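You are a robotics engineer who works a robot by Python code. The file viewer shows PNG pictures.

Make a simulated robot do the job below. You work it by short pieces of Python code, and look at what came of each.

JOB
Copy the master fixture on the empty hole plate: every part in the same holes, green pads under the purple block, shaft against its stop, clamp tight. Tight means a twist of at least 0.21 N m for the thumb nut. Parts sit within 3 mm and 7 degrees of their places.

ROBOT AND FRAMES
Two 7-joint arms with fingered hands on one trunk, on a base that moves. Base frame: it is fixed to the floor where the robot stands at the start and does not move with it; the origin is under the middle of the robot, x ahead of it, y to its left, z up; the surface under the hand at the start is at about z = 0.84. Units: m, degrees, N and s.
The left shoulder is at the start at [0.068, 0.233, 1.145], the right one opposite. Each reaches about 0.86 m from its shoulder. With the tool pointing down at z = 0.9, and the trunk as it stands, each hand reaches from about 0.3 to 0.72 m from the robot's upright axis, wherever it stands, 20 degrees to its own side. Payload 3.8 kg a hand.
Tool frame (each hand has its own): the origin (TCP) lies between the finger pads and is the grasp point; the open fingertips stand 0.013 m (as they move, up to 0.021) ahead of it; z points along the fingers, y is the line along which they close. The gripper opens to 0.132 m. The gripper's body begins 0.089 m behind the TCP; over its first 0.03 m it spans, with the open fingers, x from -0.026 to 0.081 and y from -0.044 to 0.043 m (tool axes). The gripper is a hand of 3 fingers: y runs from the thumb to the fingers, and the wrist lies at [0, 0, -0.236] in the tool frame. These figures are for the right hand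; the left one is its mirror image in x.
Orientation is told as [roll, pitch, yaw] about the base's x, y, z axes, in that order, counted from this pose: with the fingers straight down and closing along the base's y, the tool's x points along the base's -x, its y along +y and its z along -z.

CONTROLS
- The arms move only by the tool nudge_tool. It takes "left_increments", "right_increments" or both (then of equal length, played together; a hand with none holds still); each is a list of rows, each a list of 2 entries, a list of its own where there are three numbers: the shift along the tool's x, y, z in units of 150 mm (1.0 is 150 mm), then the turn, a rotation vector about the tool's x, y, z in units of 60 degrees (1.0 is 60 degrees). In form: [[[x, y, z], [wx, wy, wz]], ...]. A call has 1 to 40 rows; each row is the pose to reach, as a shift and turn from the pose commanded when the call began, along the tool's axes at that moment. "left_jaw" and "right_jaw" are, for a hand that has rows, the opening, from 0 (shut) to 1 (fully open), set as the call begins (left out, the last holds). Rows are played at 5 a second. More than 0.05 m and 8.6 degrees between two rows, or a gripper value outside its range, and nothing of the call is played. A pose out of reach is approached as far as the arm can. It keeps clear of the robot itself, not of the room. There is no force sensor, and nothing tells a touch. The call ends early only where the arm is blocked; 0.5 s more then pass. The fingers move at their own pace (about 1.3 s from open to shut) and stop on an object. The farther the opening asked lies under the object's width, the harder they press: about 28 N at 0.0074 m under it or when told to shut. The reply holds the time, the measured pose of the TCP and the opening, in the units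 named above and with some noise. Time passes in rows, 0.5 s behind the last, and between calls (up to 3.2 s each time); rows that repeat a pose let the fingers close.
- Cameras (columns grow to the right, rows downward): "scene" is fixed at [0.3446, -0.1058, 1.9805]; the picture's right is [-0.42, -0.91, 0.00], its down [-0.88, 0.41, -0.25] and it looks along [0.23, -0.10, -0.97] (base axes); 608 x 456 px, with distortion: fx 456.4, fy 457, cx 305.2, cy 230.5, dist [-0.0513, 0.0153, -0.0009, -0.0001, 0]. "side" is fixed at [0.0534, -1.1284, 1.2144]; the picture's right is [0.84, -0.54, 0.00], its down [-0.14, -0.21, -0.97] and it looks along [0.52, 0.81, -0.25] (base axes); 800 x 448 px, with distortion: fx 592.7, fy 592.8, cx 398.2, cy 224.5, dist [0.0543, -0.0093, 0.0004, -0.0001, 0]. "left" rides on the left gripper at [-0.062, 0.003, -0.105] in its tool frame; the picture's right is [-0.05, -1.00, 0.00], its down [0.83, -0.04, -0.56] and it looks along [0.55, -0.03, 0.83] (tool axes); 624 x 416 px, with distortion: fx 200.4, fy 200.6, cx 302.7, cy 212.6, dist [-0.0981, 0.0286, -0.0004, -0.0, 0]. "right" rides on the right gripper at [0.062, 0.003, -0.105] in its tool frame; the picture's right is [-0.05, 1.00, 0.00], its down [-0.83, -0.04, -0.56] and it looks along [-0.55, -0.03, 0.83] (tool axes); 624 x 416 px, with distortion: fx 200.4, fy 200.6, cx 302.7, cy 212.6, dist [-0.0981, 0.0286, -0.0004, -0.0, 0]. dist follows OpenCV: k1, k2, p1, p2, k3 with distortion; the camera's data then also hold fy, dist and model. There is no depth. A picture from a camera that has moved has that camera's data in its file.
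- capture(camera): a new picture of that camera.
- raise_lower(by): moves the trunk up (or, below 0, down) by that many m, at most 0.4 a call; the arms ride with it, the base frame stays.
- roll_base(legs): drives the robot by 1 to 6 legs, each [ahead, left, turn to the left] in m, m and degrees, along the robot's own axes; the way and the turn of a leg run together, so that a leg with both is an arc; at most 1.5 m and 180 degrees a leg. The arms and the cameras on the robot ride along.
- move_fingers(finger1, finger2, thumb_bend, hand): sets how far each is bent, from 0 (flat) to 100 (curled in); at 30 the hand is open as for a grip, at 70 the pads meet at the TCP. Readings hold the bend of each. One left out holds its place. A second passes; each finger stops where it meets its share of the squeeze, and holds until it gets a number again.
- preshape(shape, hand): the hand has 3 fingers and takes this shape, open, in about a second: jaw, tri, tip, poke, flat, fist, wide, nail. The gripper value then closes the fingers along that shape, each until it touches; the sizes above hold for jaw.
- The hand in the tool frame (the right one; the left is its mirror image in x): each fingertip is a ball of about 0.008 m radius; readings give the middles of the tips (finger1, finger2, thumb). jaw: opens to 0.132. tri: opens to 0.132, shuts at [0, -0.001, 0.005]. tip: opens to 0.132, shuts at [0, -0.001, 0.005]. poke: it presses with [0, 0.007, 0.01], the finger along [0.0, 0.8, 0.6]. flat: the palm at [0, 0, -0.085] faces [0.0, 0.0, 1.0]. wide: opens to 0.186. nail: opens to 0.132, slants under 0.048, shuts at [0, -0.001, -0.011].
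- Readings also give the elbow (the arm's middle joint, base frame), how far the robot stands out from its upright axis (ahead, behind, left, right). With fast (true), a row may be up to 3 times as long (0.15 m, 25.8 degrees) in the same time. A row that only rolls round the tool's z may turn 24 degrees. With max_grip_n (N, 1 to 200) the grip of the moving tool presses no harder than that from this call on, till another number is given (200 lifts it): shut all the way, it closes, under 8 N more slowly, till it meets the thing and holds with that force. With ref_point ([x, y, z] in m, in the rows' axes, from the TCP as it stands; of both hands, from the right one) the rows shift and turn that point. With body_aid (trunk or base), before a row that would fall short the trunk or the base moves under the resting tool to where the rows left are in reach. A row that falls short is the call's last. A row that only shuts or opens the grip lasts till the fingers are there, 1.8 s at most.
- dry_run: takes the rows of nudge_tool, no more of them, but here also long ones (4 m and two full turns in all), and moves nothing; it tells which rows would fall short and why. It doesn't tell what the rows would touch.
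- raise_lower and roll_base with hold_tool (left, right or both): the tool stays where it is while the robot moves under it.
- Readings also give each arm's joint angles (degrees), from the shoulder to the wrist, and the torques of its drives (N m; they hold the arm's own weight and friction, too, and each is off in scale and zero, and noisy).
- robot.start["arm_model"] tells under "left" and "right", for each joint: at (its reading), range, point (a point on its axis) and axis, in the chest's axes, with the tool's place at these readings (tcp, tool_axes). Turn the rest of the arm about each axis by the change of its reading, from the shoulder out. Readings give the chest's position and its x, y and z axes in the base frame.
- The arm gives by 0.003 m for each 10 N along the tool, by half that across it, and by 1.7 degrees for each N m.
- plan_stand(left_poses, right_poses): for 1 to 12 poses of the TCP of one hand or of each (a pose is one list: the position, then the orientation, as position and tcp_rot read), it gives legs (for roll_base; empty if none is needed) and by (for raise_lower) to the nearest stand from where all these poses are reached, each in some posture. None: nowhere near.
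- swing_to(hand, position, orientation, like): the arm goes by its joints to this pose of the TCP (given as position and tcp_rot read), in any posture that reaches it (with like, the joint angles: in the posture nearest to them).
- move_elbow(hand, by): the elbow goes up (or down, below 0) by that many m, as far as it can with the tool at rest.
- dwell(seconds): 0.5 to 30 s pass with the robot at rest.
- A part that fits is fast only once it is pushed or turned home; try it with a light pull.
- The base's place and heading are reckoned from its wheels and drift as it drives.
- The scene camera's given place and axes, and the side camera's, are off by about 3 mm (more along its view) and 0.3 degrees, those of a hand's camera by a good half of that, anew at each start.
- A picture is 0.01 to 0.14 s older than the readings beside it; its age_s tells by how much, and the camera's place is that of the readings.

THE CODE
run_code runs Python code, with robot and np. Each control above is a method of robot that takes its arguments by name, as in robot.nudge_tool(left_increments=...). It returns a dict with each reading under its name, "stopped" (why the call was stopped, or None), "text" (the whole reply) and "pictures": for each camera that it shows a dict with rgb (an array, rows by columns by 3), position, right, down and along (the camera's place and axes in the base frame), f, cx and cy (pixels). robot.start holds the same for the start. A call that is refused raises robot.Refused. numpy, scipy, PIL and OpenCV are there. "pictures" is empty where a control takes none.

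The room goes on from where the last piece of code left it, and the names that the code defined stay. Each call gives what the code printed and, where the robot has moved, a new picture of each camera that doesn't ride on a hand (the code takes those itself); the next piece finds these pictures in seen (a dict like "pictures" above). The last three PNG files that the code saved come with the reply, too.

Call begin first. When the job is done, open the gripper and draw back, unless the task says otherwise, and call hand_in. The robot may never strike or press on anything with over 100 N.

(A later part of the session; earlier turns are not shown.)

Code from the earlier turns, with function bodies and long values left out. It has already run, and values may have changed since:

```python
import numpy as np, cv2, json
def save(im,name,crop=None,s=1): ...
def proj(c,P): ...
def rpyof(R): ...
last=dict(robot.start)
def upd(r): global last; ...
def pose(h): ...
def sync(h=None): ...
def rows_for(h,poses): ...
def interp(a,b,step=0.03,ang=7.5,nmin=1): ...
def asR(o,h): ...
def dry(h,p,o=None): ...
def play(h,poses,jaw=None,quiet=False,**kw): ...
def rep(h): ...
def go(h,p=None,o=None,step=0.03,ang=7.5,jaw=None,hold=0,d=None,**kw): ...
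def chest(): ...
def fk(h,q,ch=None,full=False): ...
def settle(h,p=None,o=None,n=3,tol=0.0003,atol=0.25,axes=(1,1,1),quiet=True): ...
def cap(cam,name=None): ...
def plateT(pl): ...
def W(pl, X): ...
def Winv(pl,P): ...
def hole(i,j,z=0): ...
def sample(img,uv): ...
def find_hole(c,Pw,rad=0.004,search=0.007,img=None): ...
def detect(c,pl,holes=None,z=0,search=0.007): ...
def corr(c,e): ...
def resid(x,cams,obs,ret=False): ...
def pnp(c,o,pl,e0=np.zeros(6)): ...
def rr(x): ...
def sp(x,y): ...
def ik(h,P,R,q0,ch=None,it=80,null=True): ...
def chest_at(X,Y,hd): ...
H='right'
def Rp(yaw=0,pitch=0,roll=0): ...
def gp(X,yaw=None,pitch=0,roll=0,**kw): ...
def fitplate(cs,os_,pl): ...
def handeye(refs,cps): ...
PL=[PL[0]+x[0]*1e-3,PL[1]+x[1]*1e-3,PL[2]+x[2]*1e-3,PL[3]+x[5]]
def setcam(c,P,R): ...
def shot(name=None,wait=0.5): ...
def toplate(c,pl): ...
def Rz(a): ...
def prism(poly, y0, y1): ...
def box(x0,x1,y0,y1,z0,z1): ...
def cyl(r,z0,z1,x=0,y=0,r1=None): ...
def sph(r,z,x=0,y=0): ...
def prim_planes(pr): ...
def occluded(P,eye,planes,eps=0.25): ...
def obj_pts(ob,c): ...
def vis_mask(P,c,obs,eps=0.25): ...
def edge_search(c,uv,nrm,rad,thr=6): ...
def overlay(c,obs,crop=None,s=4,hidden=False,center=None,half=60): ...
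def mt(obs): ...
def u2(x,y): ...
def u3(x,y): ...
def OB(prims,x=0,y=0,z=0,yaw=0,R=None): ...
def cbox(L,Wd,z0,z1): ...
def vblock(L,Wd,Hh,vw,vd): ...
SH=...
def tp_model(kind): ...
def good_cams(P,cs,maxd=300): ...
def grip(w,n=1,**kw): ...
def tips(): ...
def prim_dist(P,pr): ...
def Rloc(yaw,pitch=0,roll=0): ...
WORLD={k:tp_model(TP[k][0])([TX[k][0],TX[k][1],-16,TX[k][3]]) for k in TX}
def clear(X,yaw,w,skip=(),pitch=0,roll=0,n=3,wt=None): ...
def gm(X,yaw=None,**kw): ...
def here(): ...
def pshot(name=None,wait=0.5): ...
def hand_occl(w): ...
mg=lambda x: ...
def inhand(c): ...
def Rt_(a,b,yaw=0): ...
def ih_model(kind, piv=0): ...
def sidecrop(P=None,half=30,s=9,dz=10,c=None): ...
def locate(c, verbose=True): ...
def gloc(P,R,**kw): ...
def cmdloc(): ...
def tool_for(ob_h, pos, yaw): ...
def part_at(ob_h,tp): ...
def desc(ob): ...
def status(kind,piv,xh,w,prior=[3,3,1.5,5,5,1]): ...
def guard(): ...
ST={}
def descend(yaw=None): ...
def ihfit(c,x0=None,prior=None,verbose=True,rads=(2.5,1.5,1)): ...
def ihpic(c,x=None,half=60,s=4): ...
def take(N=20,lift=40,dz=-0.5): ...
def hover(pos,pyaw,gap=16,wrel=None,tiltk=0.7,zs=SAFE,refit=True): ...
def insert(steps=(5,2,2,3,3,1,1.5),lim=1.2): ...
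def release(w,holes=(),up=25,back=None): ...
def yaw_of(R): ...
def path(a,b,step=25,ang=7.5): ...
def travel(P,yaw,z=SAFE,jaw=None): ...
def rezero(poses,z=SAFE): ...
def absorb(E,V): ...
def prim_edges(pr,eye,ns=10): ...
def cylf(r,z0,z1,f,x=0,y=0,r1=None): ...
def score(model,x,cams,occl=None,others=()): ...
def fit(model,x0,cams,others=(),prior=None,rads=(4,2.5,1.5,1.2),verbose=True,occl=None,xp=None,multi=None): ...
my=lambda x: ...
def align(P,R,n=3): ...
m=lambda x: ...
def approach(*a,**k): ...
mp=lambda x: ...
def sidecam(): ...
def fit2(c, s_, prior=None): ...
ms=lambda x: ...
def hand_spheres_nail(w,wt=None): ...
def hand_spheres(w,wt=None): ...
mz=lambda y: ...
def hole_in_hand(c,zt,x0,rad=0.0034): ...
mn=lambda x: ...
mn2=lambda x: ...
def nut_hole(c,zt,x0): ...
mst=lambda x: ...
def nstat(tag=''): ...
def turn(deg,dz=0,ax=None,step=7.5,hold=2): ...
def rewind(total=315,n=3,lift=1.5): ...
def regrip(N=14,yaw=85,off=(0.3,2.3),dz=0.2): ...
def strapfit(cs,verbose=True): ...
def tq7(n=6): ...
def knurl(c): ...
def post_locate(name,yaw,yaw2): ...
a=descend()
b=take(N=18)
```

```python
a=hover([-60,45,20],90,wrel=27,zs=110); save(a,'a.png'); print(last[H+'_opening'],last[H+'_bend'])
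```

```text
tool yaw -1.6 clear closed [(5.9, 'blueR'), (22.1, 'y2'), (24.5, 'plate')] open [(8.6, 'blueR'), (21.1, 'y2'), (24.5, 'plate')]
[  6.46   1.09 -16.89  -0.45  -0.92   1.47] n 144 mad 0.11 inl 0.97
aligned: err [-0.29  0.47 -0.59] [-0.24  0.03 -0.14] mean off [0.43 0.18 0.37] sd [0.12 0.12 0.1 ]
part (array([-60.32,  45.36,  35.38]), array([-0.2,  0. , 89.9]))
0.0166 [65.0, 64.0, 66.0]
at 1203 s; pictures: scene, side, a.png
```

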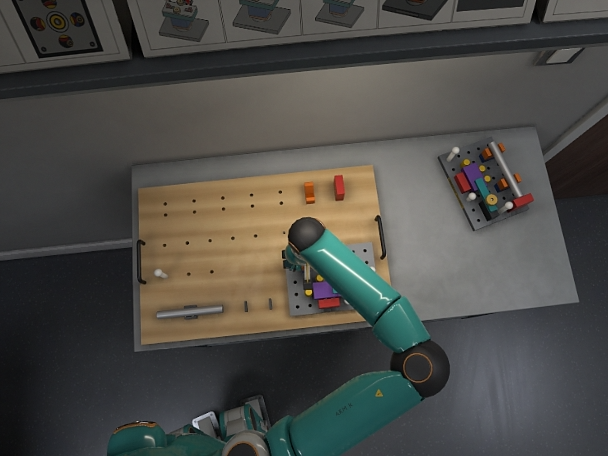

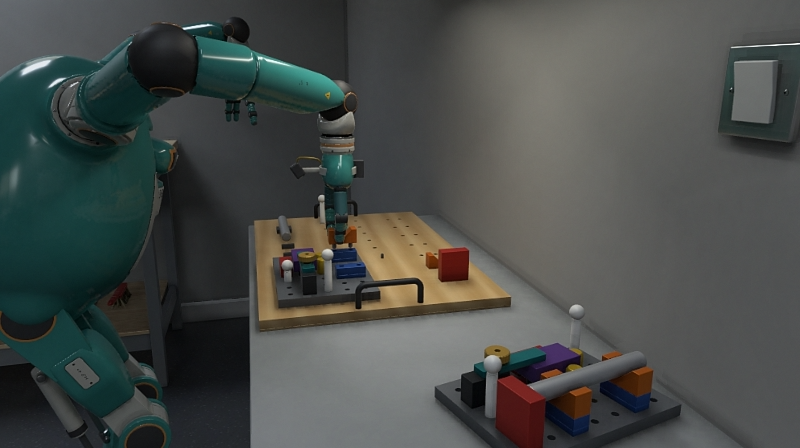

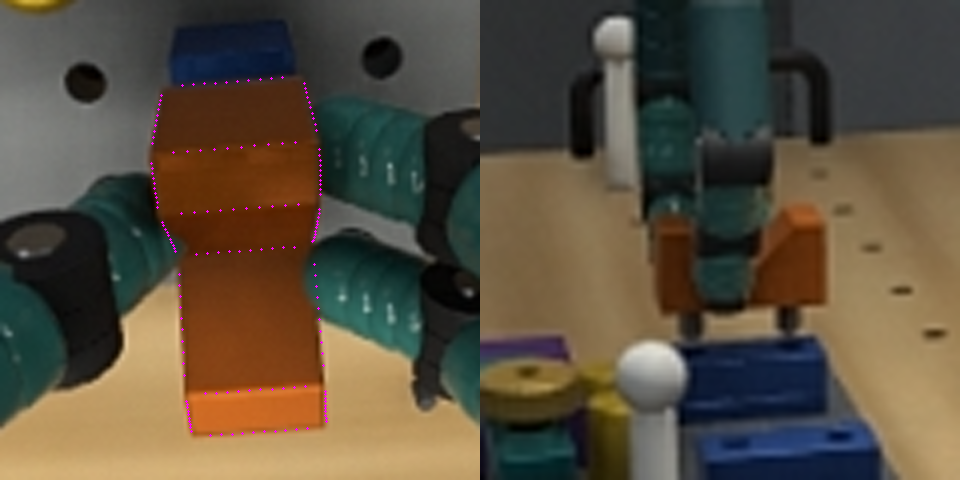

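```python
a=insert(steps=(4,2,2,3,3,1,1),lim=1.6); save(a,'a.png')
```

```text
gap 12.0 defl [ 0.07 -0.26 -0.78] inhand d [-0.1 -0.1  0.2  0.4 -0.1 -0.1] part (array([-60.34,  44.37,  30.99]), array([-0. ,  0. , 89.8]))
gap 10.0 defl [ 0.15 -0.28  0.05] inhand d [-0.1 -0.1  0.2  0.3 -0.2 -0.1] part (array([-60.25,  44.37,  29.85]), array([-0. , -0.1, 89.7]))
gap 8.0 defl [ 0.05 -0.07 -0.32] inhand d [-0.1 -0.1  0.2  0.4 -0.3 -0.1] part (array([-60.36,  44.62,  27.47]), array([ 0. , -0.2, 89.7]))
gap 5.0 defl [-0.04  0.15 -0.39] inhand d [-0.1 -0.2  0.2  0.3 -0.1 -0.1] part (array([-60.36,  44.74,  24.45]), array([-0.1,  0. , 89.7]))
gap 2.0 defl [-0.03  0.04 -0.14] inhand d [-0.1 -0.2  0.3  0.3 -0.1 -0.1] part (array([-60.32,  44.68,  21.75]), array([-0.1, -0.2, 89.7]))
gap 1.0 defl [-0.    0.02 -0.58] inhand d [-0.1 -0.2  0.3  0.4 -0.1 -0.1] part (array([-60.32,  44.66,  20.29]), array([-0. , -0.2, 89.7]))
gap 0.0 defl [-0.05  0.06 -0.31] inhand d [-0.1 -0.2  0.4  0.5 -0.2 -0.1] part (array([-60.33,  44.73,  19.7 ]), array([ 0.1, -0.3, 89.8]))
at 1210 s; pictures: scene, side, a.png
```

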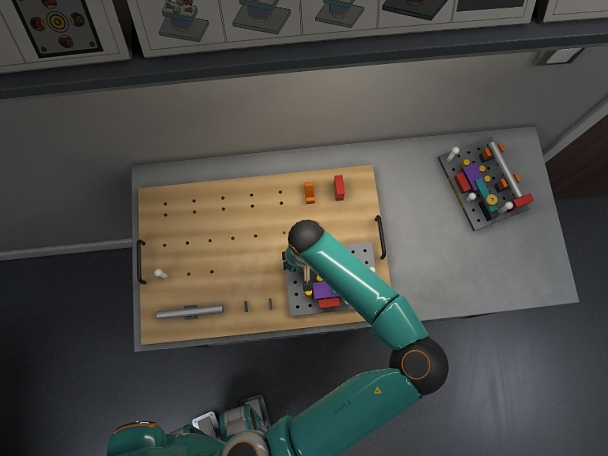

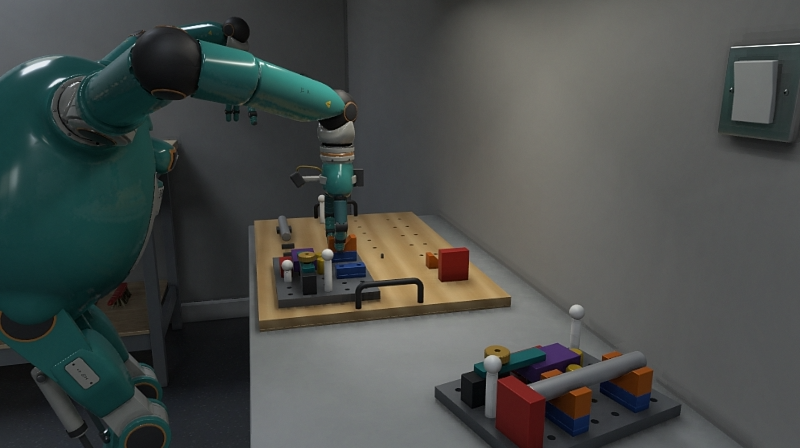

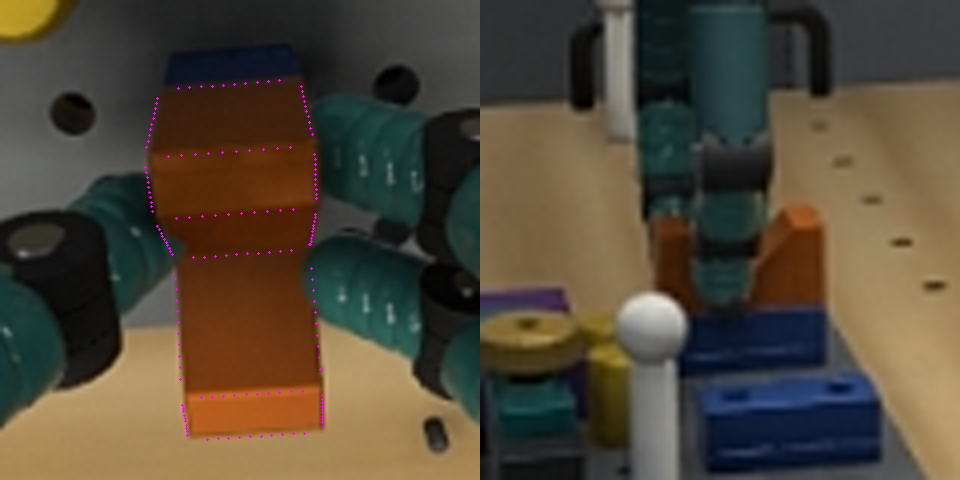

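```python
a=insert(steps=(1,0.6),lim=1.6); b=release(28,[],up=35); save(b,'a.png')
```

```text
gap -1.0 defl [-0.03  0.07  0.62] inhand d [-0.1 -0.2  0.4  0.5 -0.3 -0.1] part (array([-60.33,  44.8 ,  19.67]), array([ 0.2, -0.4, 89.7]))
gap -1.6 defl [-0.07  0.12  1.15] inhand d [-0.1 -0.2  0.4  0.5 -0.4 -0.1] part (array([-60.35,  44.83,  19.6 ]), array([ 0.1, -0.3, 89.7]))
open 0.0272
locate n 16 mad 0.04 true [-59.48  38.23  70.89] true-cmd [-0.02 -0.01  0.03] [-0.17 -0.21 -0.31]
[-60.38  44.43  20.39  89.82] n 177 mad 0.11 inl 0.99
at 1216 s; pictures: scene, side, a.png
```

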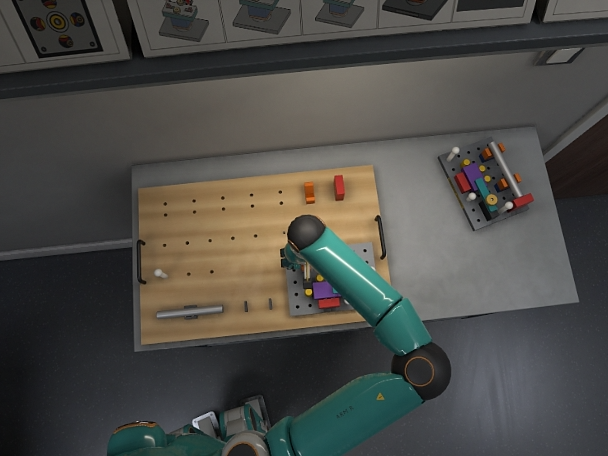

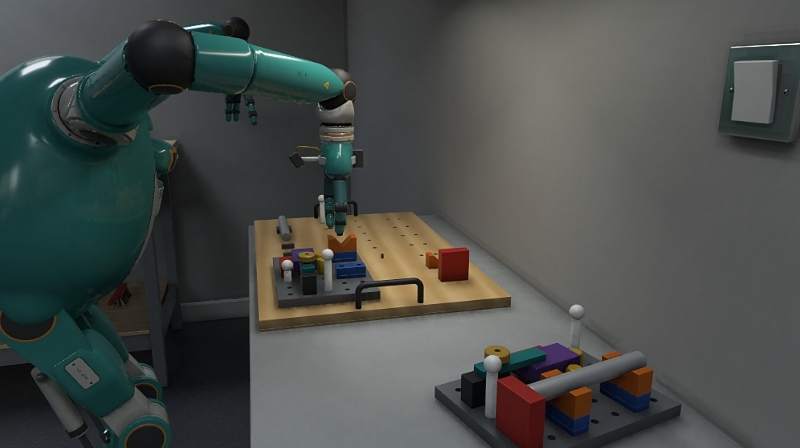

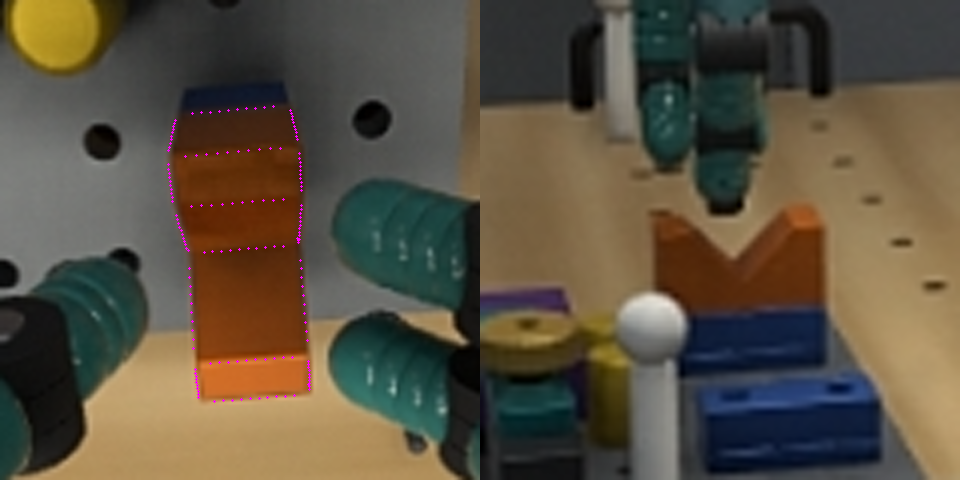

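```python
print(clear([-30.3,217.8,0.5],0,36,skip=['orangeR']), clear([-30.3,229.8,0.5],-180,36,skip=['orangeR']))
print(clear([30,39,36.5],0,31), clear([30,51,36.5],-180,31))
print('red',clear([44.6,225,-16+45+4.5],0,36,skip=['redtall']),clear([44.6,225,-16+45+4.5],0,33,skip=[k for k in WORLD if k!='redtall']))
W0=dict(WORLD); WORLD['orangeR']=OB(SH['orange'],30,45,20,90)
for hg in (35,40,45,48): print(hg,clear([90,45,hg+4.5],0,29), clear([90,45,hg+4.5],0,21))
WORLD['orangeR']=W0['orangeR']
print(SH['redtall'])
```

```text
[(-0.8, 'redtall'), (4.0, 'tray'), (74.3, 'peg')] [(-0.7, 'redtall'), (4.0, 'tray'), (95.8, 'peg')]
[(9.5, 'blueL'), (11.1, 'y1'), (22.1, 'tA')] [(9.5, 'blueL'), (22.2, 'tA'), (24.0, 'plate')]
red [(33.5, 'orangeR'), (37.0, 'tray'), (85.8, 'handleR')] [(6.1, 'redtall')]
35 [(5.7, 'orangeR'), (13.2, 'handleR'), (22.5, 'blueL')] [(8.3, 'orangeR'), (16.2, 'handleR'), (23.7, 'tA')]
40 [(8.6, 'orangeR'), (17.0, 'handleR'), (25.8, 'blueL')] [(11.2, 'orangeR'), (19.6, 'handleR'), (23.7, 'tA')]
45 [(11.7, 'orangeR'), (21.2, 'handleR'), (24.9, 'tA')] [(14.2, 'orangeR'), (22.8, 'tA'), (23.4, 'handleR')]
48 [(13.5, 'orangeR'), (23.8, 'handleR'), (24.1, 'tA')] [(16.2, 'orangeR'), (22.0, 'tA'), (25.8, 'handleR')]
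[('poly', array([[-24.65,  -9.75,   0.  ],
       [ 24.65,  -9.75,   0.  ],
       [ 24.65,  -9.75,  54.8 ],
       [-24.65,  -9.75,  54.8 ],
       [-24.65,   9.75,   0.  ],
       [ 24.65,   9.75,   0.  ],
       [ 24.65,   9.75,  54.8 ],
       [-24.65,   9.75,  54.8 ]]))]
at 1216 s; pictures: none, as the robot has not moved
```

```python
W0=dict(WORLD)
print('pick orange w/ red in tray')
for w in (36,32,29,20):
    for y,yy in ((0,217.8),(-180,229.8)): print(w,y,clear([-30.3,yy,0.5],y,w,skip=['orangeR'],n=1))
WORLD['redtall']=OB(SH['redtall'],90,45,0,90)
print('place orange w/ red on plate')
for w in (31,28,25,20):
    for y,yy in ((0,39),(-180,51)): print(w,y,clear([30,yy,36.5],y,w,n=2))
WORLD.update(W0)
```

```text
pick orange w/ red in tray
36 0 [(-0.8, 'redtall')]
36 -180 [(-0.7, 'redtall')]
32 0 [(0.1, 'redtall')]
32 -180 [(0.3, 'redtall')]
29 0 [(0.8, 'redtall')]
29 -180 [(1.1, 'redtall')]
20 0 [(3.5, 'redtall')]
20 -180 [(3.8, 'redtall')]
place orange w/ red on plate
31 0 [(-0.8, 'redtall'), (9.5, 'blueL')]
31 -180 [(-0.3, 'redtall'), (9.5, 'blueL')]
28 0 [(-0.0, 'redtall'), (8.5, 'blueL')]
28 -180 [(0.4, 'redtall'), (8.5, 'blueL')]
25 0 [(0.7, 'redtall'), (7.5, 'blueL')]
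25 -180 [(1.1, 'redtall'), (7.5, 'blueL')]
20 0 [(2.1, 'redtall'), (6.2, 'blueL')]
20 -180 [(2.6, 'redtall'), (6.2, 'blueL')]
at 1216 s; pictures: none, as the robot has not moved
```

```python
for w in (62,48):
    S=hand_spheres(w); print(w,'y span',(S[:,1]-S[:,3]).min(),(S[:,1]+S[:,3]).max())
print(clear([-30.3,223.8,-16+18+4.5],-90,62,skip=['orangeR']), clear([-30.3,223.8,-16+18+4.5],-90,59,skip=[k for k in WORLD if k!='orangeR']))
print(clear([30,45,20+18+4.5],-90,58))
```

```text
62 y span -73.46629230558877 73.11605110086464
48 y span -70.13497198437062 69.71585347075668
[(10.0, 'tray'), (46.1, 'redtall'), (78.2, 'peg')] [(4.2, 'orangeR')]
[(13.4, 'purple'), (13.9, 'blueL'), (14.9, 'strap')]
at 1216 s; pictures: none, as the robot has not moved
```

```python
sc=seen['scene']; im=cv2.resize(sc['rgb'],None,fx=2,fy=2,interpolation=cv2.INTER_CUBIC).copy()
for Y,col in ((275,(255,0,0)),(300,(0,255,0)),(325,(0,0,255)),(350,(255,255,0))):
    for X in range(-400,500,40):
        u=proj(sc,W(PL,np.array([X,Y,-34])*1e-3)); cv2.circle(im,(int(u[0]*2),int(u[1]*2)),2,col,-1)
save(im[100:600,200:1150],'a.png')
```

```text
at 1216 s; pictures: a.png
```

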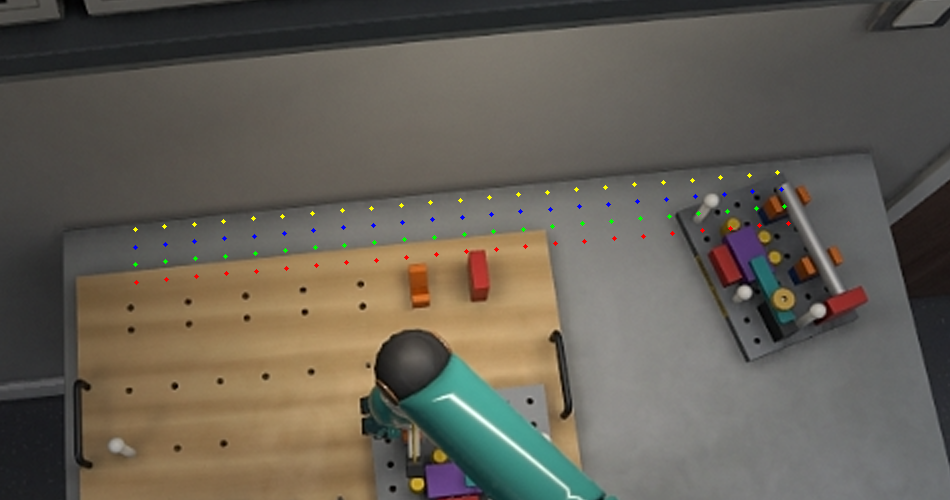

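```python
go(H,d=[0,0,0.03],quiet=True)
a=approach('orangeR','orange',-90,18,61,off=(0,0.3),rnd=False,up=30); save(a,'a.png')
```

```text
clear [(10.0, 'tray'), (46.2, 'redtall'), (77.7, 'peg')] own [(4.9, 'orangeR')]
[-30.76 224.8   90.54] n 218 mad 0.16 inl 0.89
score 0.53
at 1222 s; pictures: scene, side, a.png
```

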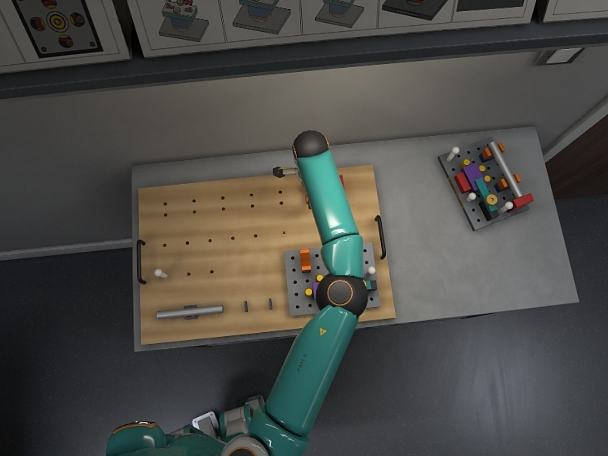

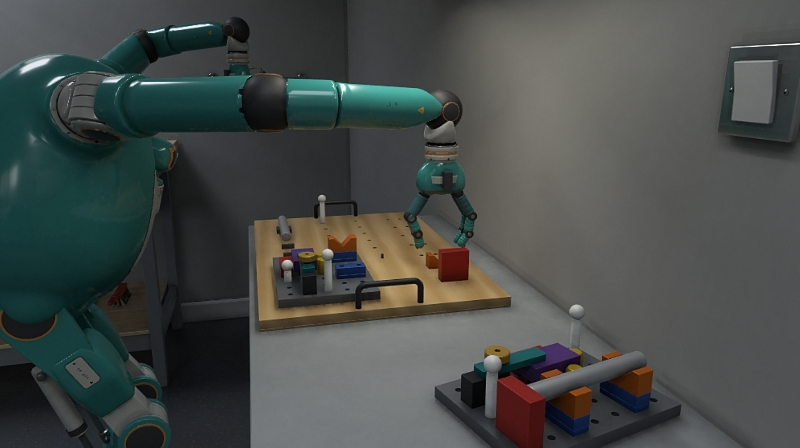

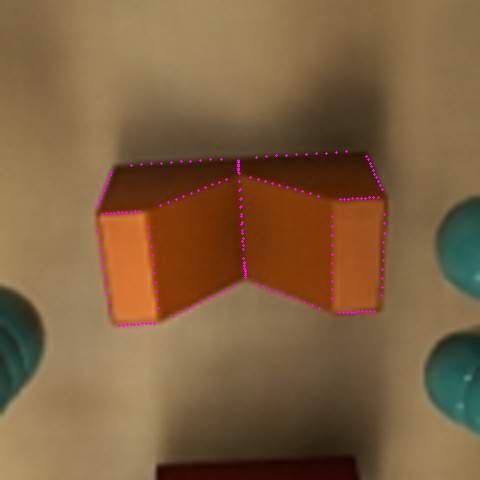

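```python
a=descend(); b=take(N=16); save(np.hstack([a,b,sidecrop(here()-[0,0,10],half=40,s=6,dz=0)]),'a.png')
```

```text
[-30.96 225.08  90.23] n 218 mad 0.15 inl 0.99
before grip [ -0.21   0.57 -22.5    0.     0.    90.23]
open 0.0453 [56.0, 56.0, 56.0]
[ -0.01   0.3  -23.1   -0.55   0.7   90.34] n 205 mad 0.12 inl 0.87
open 0.0453 [56.0, 56.0, 56.0]
at 1230 s; pictures: scene, side, a.png
```

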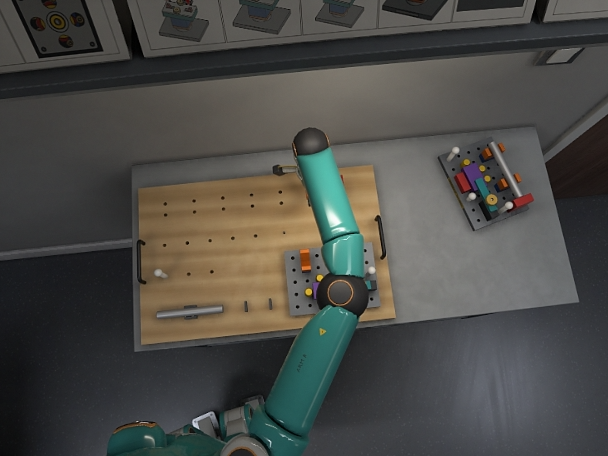

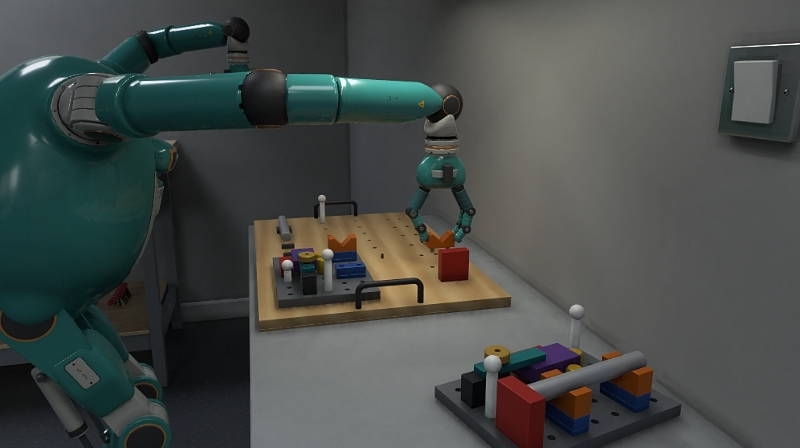

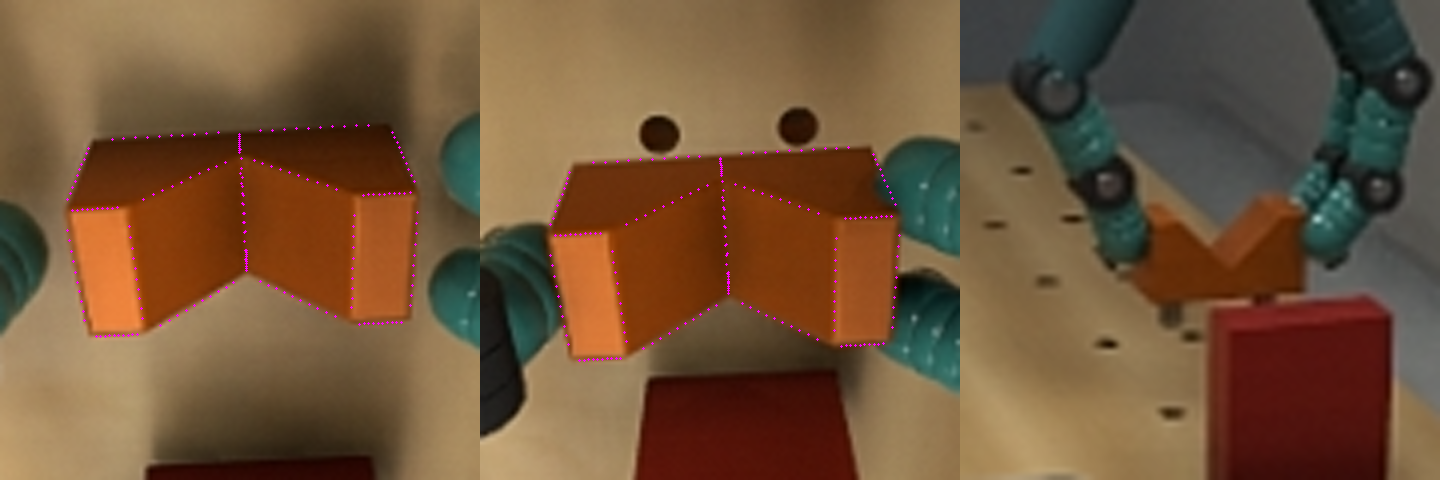

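```python
a=hover([30,45,20],90,wrel=56,zs=115); save(a,'a.png'); print(last[H+'_opening'],last[H+'_bend'])
```

```text
tool yaw -90.3 clear closed [(12.1, 'blueL'), (16.7, 'purple'), (17.8, 'y1')] open [(13.0, 'purple'), (14.5, 'blueL'), (14.7, 'strap')]
[ -0.18   0.46 -23.07  -0.7    0.74  90.19] n 152 mad 0.15 inl 0.91
aligned: err [-0.44 -0.33 -0.17] [ 0.12 -0.23  0.13] mean off [ 0.15 -0.25  0.14] sd [0.17 0.09 0.34]
part (array([29.69, 44.75, 35.83]), array([-0. ,  0.1, 90.1]))
0.0449 [56.0, 56.0, 56.0]
at 1238 s; pictures: scene, side, a.png
```

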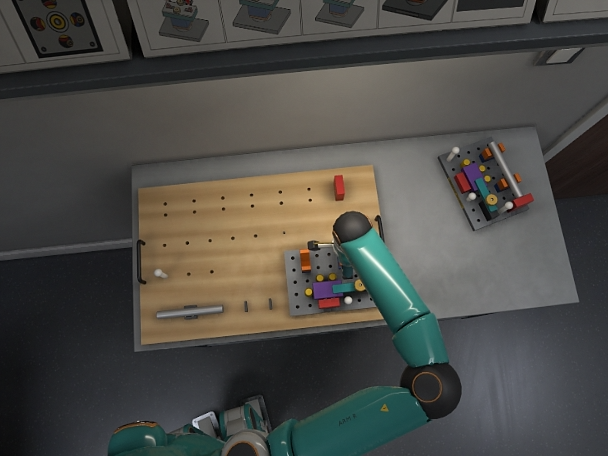

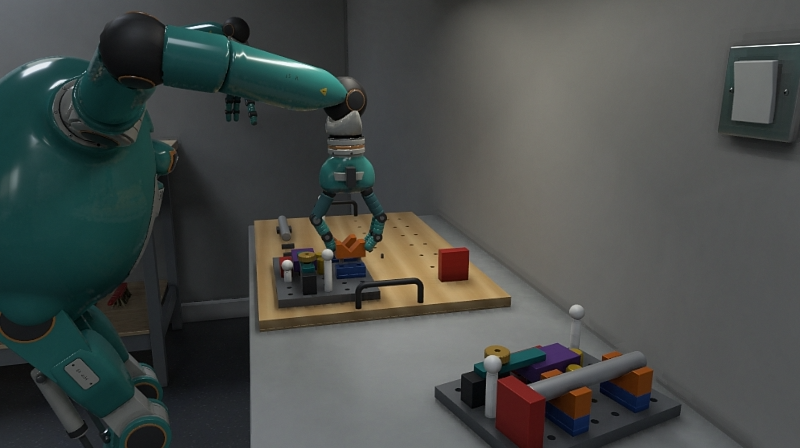

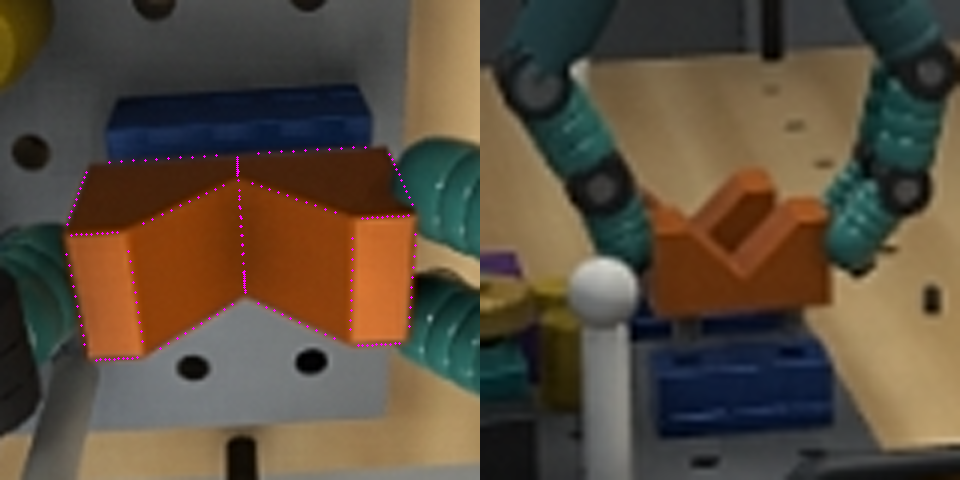

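```python
a=insert(steps=(5,2,2,3,3,1,1),lim=1.6); save(a,'a.png')
```

```text
gap 11.0 defl [ 0.23 -0.29  0.3 ] inhand d [-0.1  0.1  0.  -0.2  0.  -0.1] part (array([30.09, 45.09, 31.2 ]), array([ 0. ,  0.2, 90. ]))
gap 9.0 defl [ 0.22 -0.14 -0.23] inhand d [-0.1  0.1 -0.  -0.1  0.1 -0.1] part (array([30.08, 45.25, 28.62]), array([ 0.1,  0.2, 90. ]))
gap 7.0 defl [ 0.22 -0.07 -0.05] inhand d [-0.1  0.1  0.  -0.1  0.  -0.1] part (array([30.11, 45.32, 26.82]), array([ 0. ,  0.2, 90.1]))
gap 4.0 defl [-0.01 -0.84 -0.43] inhand d [-0.1  0.1  0.  -0.2 -0.2 -0.1] part (array([29.93, 44.57, 23.45]), array([-0.1,  0.2, 90. ]))
gap 1.0 defl [ 0.22 -0.86  0.12] inhand d [-0.4 -0.1  0.1  1.4  0.7  0.3] part (array([29.55, 44.84, 21.12]), array([ 0.7, -1.4, 90.4]))
gap 0.0 defl [ 0.25 -0.83  0.14] inhand d [-0.1 -0.2 -0.1  0.5  0.2 -0.1] part (array([30.02, 44.48, 19.88]), array([ 0.2, -0.5, 90. ]))
gap -1.0 defl [ 0.22 -0.81  0.81] inhand d [-0.2 -0.2  0.2  0.1  0.4 -0. ] part (array([29.89, 44.4 , 19.89]), array([ 0.4, -0.1, 90.1]))
at 1245 s; pictures: scene, side, a.png
```

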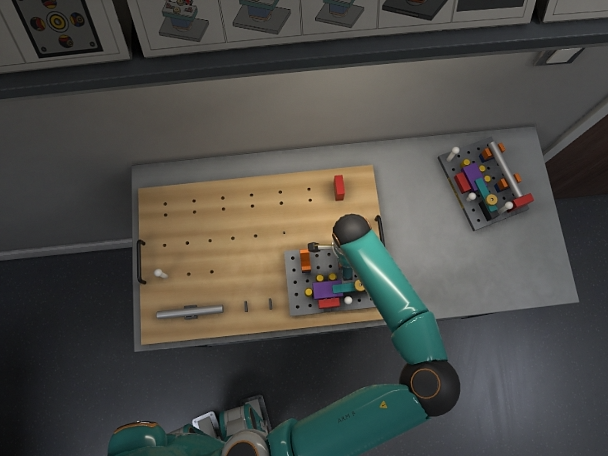

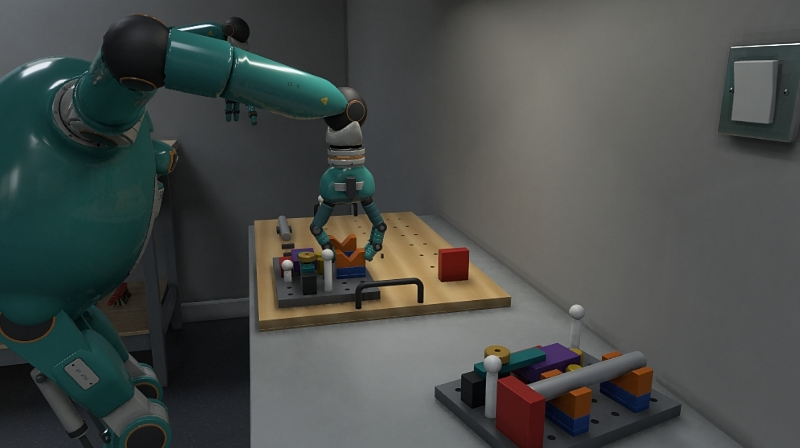

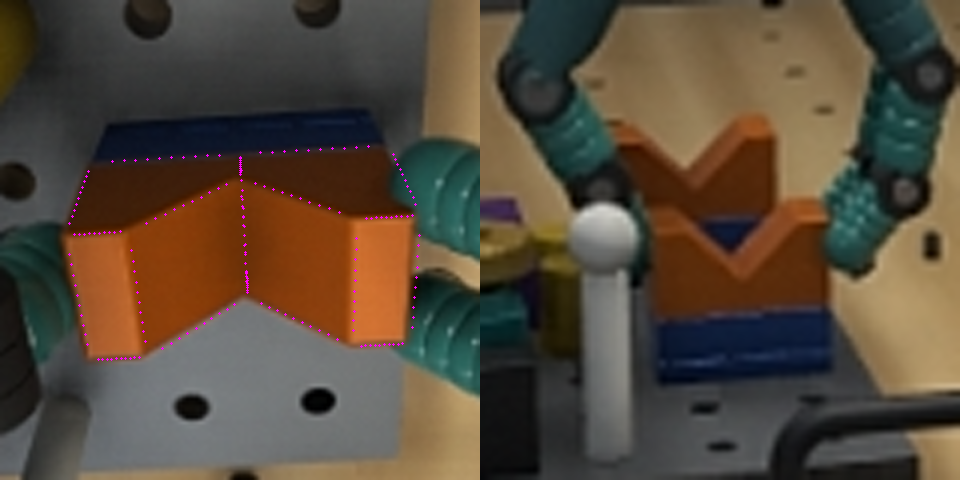

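```python
a=insert(steps=(0.5,),lim=1.6); b=release(56,[],up=35); save(b,'a.png')
go(H,d=[0,0,0.035],quiet=True)
a=approach('redtall','redtall',0,46,31,off=(0,0.3),rnd=False,up=28); save(a,'b.png')
```

```text
gap -1.5 defl [ 0.18 -0.83  1.26] inhand d [-0.1 -0.2  0.1 -0.2  0.4 -0.1] part (array([29.93, 44.29, 19.76]), array([ 0.4,  0.2, 90.1]))
open 0.0551
locate n 9 mad 0.03 true [29.45 44.78 77.43] true-cmd [-0.55 -0.13  0.03] [ 0.02 -0.16 -0.12]
[30.1  44.56 19.65 89.99] n 160 mad 0.14 inl 0.92
clear [(38.0, 'tray'), (86.6, 'handleR'), (109.5, 'orangeR')] own [(4.8, 'redtall')]
[ 43.82 225.37  90.35] n 70 mad 0.20 inl 0.91
score 0.69
at 1256 s; pictures: scene, side, a.png, b.png
```

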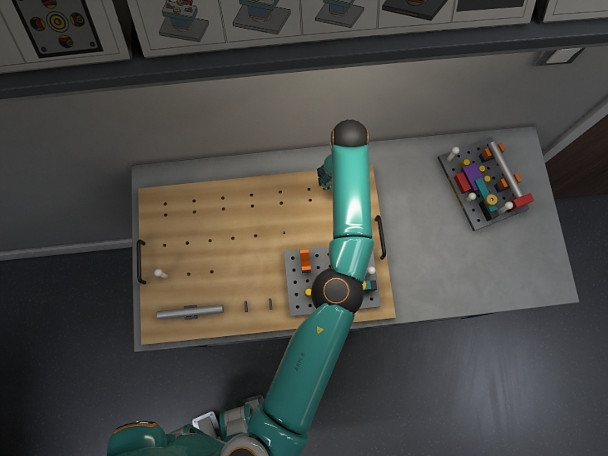

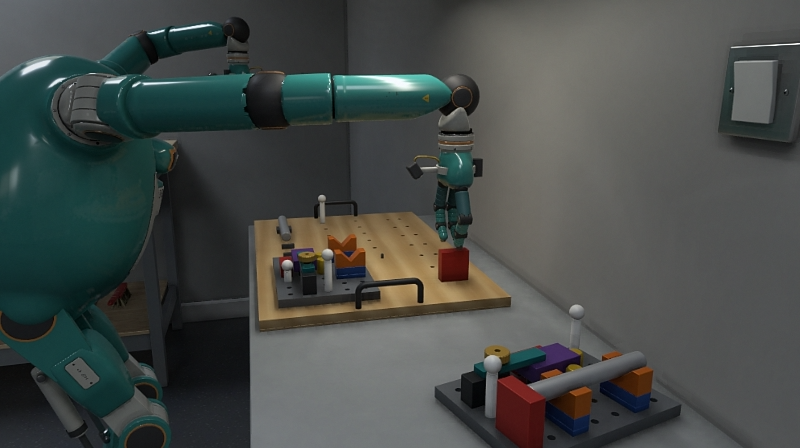

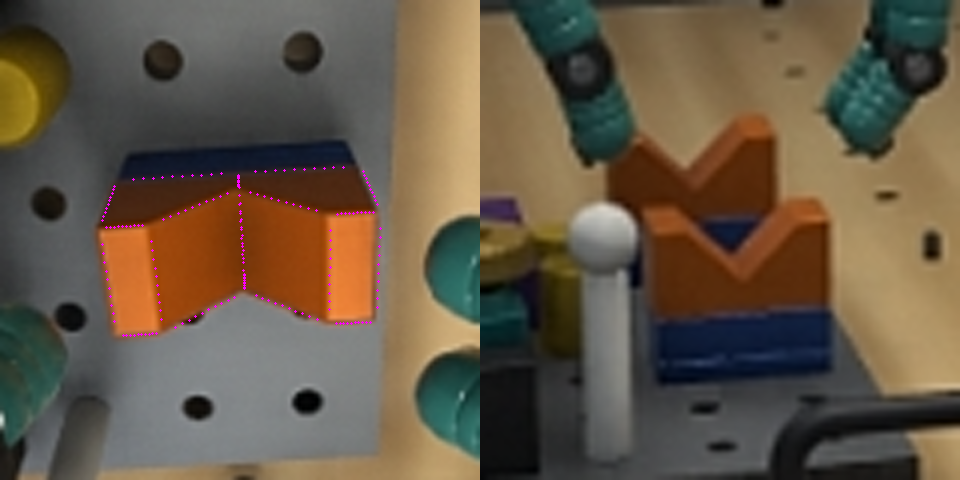

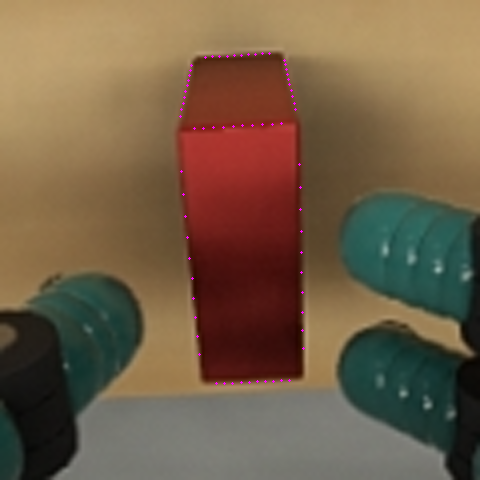

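```python
a=descend(); b=take(N=20); save(np.hstack([a,b,sidecrop(here()-[0,0,30],half=40,s=6,dz=0)]),'a.png')
```

```text
[ 43.85 225.28  90.1 ] n 70 mad 0.21 inl 0.87
before grip [ -0.09   0.26 -50.5    0.     0.     0.1 ]
open 0.016 [65.0, 65.0, 65.0]
[  0.31   0.62 -50.59  -1.06   0.43  -0.04] n 70 mad 0.17 inl 0.96
open 0.016 [65.0, 65.0, 65.0]
at 1264 s; pictures: scene, side, a.png
```

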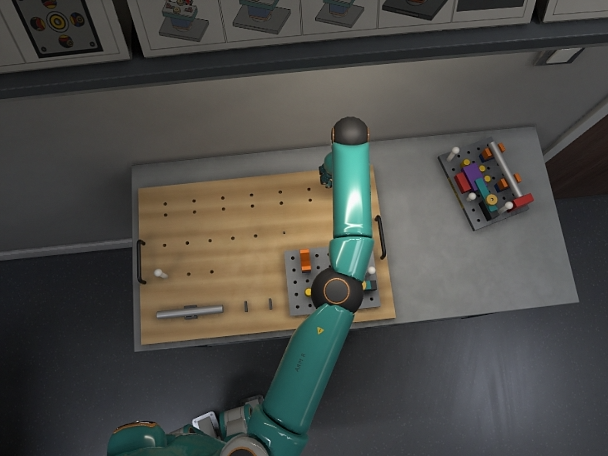

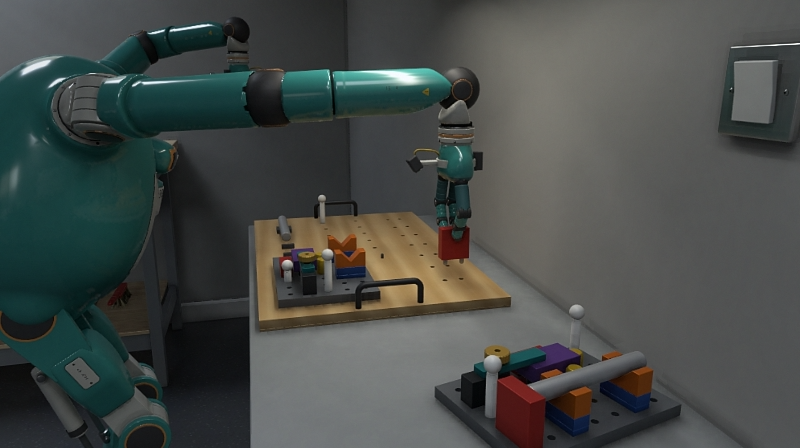

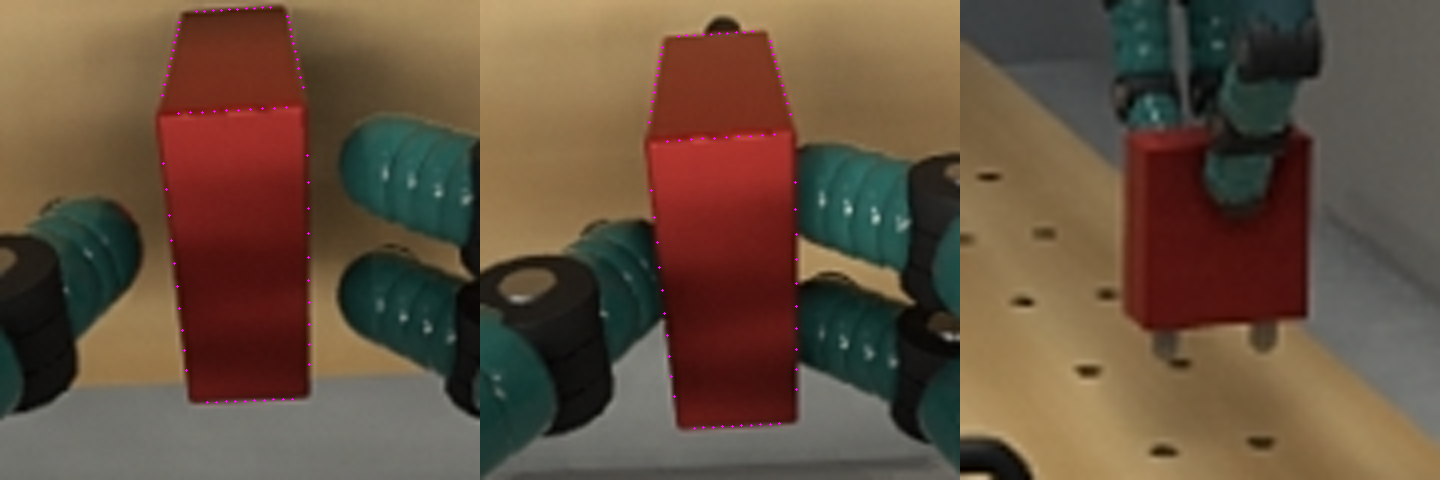

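```python
a=hover([90,45,0],90,wrel=25,zs=140); save(a,'a.png'); print(last[H+'_opening'],last[H+'_bend'])
```

```text
tool yaw 0.0 clear closed [(15.8, 'orangeR'), (21.6, 'tA'), (24.6, 'handleR')] open [(12.9, 'orangeR'), (22.2, 'handleR'), (23.9, 'tA')]
[  0.83   0.46 -50.53  -1.14   0.34  -0.25] n 60 mad 0.10 inl 0.87
aligned: err [ 0.21 -0.27  0.5 ] [0.13 0.08 0.09] mean off [ 0.16 -0.17 -0.07] sd [0.08 0.06 0.2 ]
part (array([90.09, 44.87, 16.5 ]), array([-0.3, -0. , 90.1]))
0.0149 [66.0, 66.0, 66.0]
at 1273 s; pictures: scene, side, a.png
```

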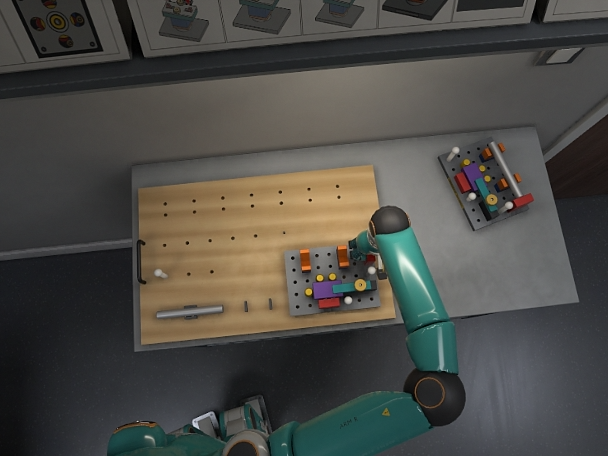

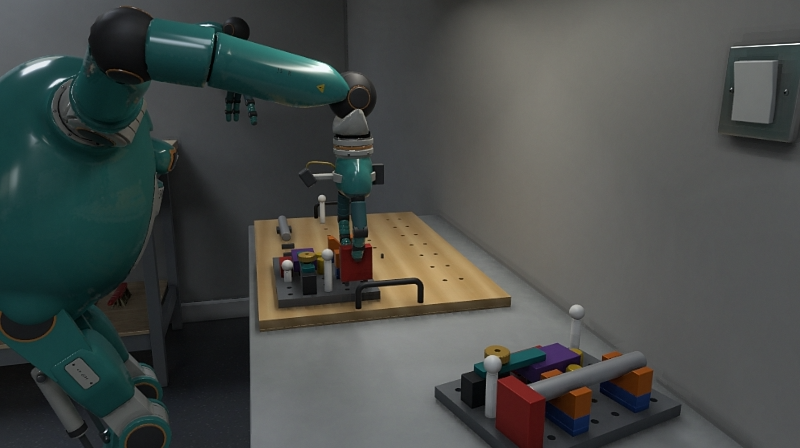

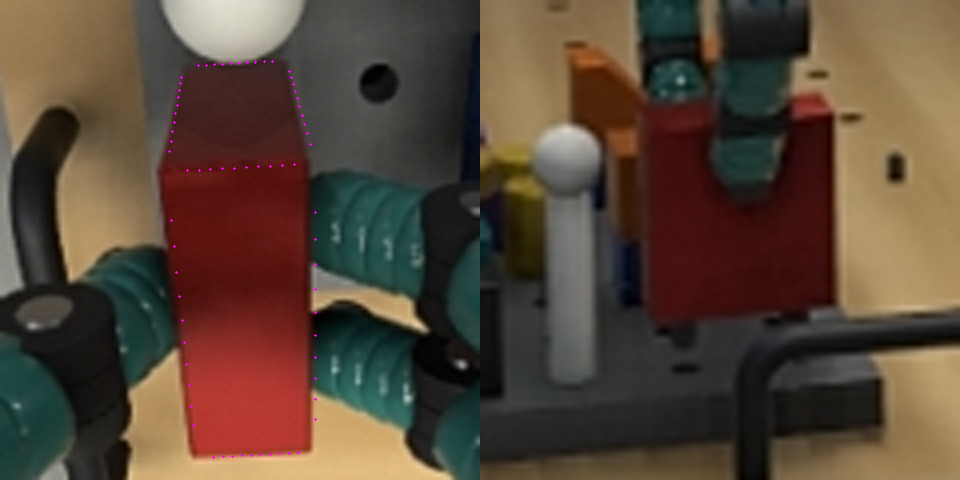

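```python
c=locate(pshot()); x=ihfit(c,prior=[3,3,1,3,3,3]); print(x, ST['xh']); print(last[H+'_opening'],last[H+'_bend'])
x2,im=fit2(c,sidecam()); ob=part_at(ih_model('redtall',ST['hg'])(x2),c['tp'])
save(np.hstack([overlay(c,[ob],center=[90,45,45],half=60,s=4),im]),'a.png')
```

```text
locate n 6 mad 0.03 true [90.52 44.23 66.91] true-cmd [ 0.39 -0.47  0.3 ] [ 0.37 -0.1  -0.11]
[  0.68  -0.2  -50.31  -0.46   0.81  -0.47] n 61 mad 0.14 inl 0.89
[  0.6803  -0.1983 -50.3126  -0.4554   0.8128  -0.4711] [  0.5655   0.5373 -50.558   -1.0983   0.386   -0.1485]
0.0158 [66.0, 66.0, 65.0]
[  0.06  -0.12 -49.87  -0.34   0.14  -0.31] n 136 mad 0.16 inl 0.93
two-view part (array([90.15, 44.55, 17.04]), array([ 0.5, -0.3, 89.9])) pin tip [90.06 44.6   7.05]
at 1274 s; pictures: scene, side, a.png
```

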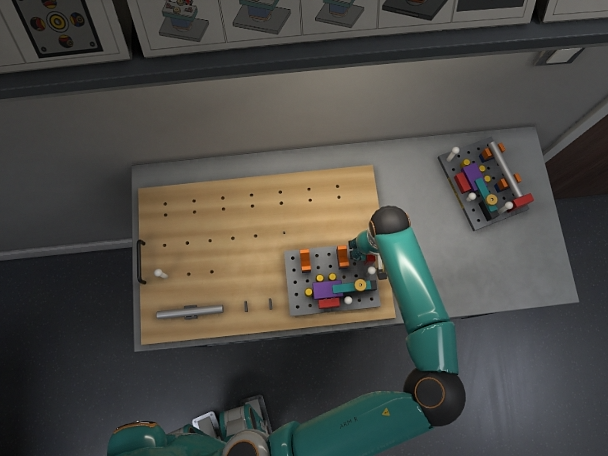

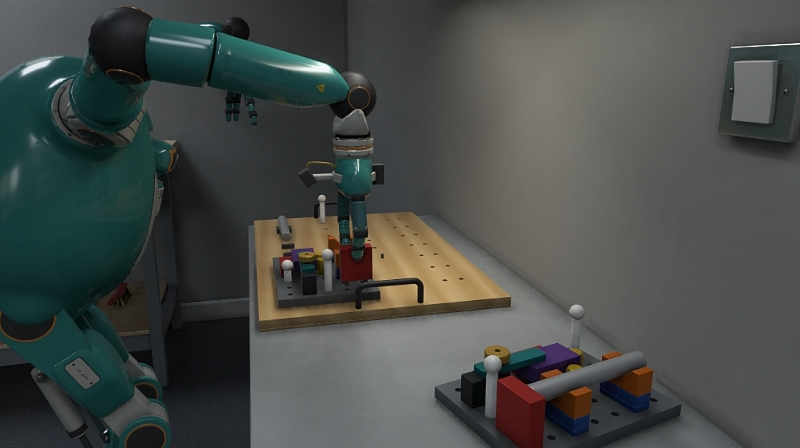

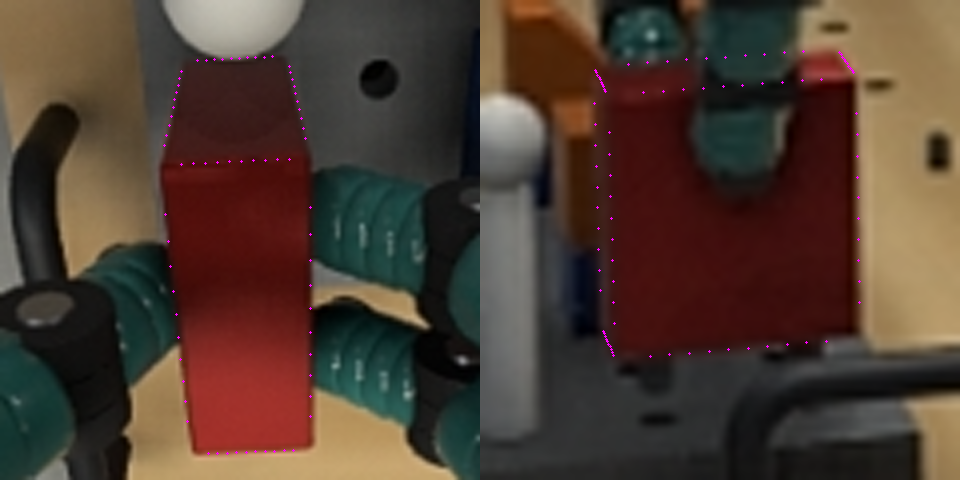

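```python
ST['xh']=(x+x2)/2
a=insert(steps=(5,2,2,3,3,1,1),lim=1.6); save(a,'a.png')
```

```text
gap 11.0 defl [ 0.59 -1.34 -0.38] inhand d [-0.1  0.  -0.2 -0.3 -1.7  0.1] part (array([90.73, 44.88, 11.01]), array([ 0.1, -1.5, 89.9]))
gap 9.0 defl [-0.22 -0.92 -0.06] inhand d [ 0.4  0.  -0.2 -0.3 -0.3 -0. ] part (array([89.85, 44.62,  9.28]), array([ 0.2, -0.1, 89.8]))
gap 7.0 defl [-0.09 -0.78  0.25] inhand d [ 0.3  0.  -0.1 -0.4 -0.1  0. ] part (array([90.1 , 44.59,  7.71]), array([ 0. , -0. , 89.9]))
gap 4.0 defl [ 0.27 -0.56  0.32] inhand d [ 0.4 -0.  -0.2 -0.4 -0.3  0. ] part (array([90.44, 45.05,  4.62]), array([ 0.1, -0.2, 89.9]))
gap 1.0 defl [-0.31 -0.41 -0.09] inhand d [ 0.5  0.  -0.4 -0.3 -0.4  0.1] part (array([89.72, 45.39,  1.07]), array([ 0.2, -0.3, 89.9]))
gap 0.0 defl [-0.26 -0.33  0.12] inhand d [ 0.6  0.  -0.6 -0.3 -0.6  0.1] part (array([89.79, 45.87,  0.09]), array([ 0.2, -0.6, 89.9]))
gap -1.0 defl [-0.1  -0.21  0.33] inhand d [ 0.5  0.  -0.5 -0.2 -0.5  0.1] part (array([89.79, 45.79, -0.6 ]), array([ 0.4, -0.4, 90. ]))
at 1281 s; pictures: scene, side, a.png
```

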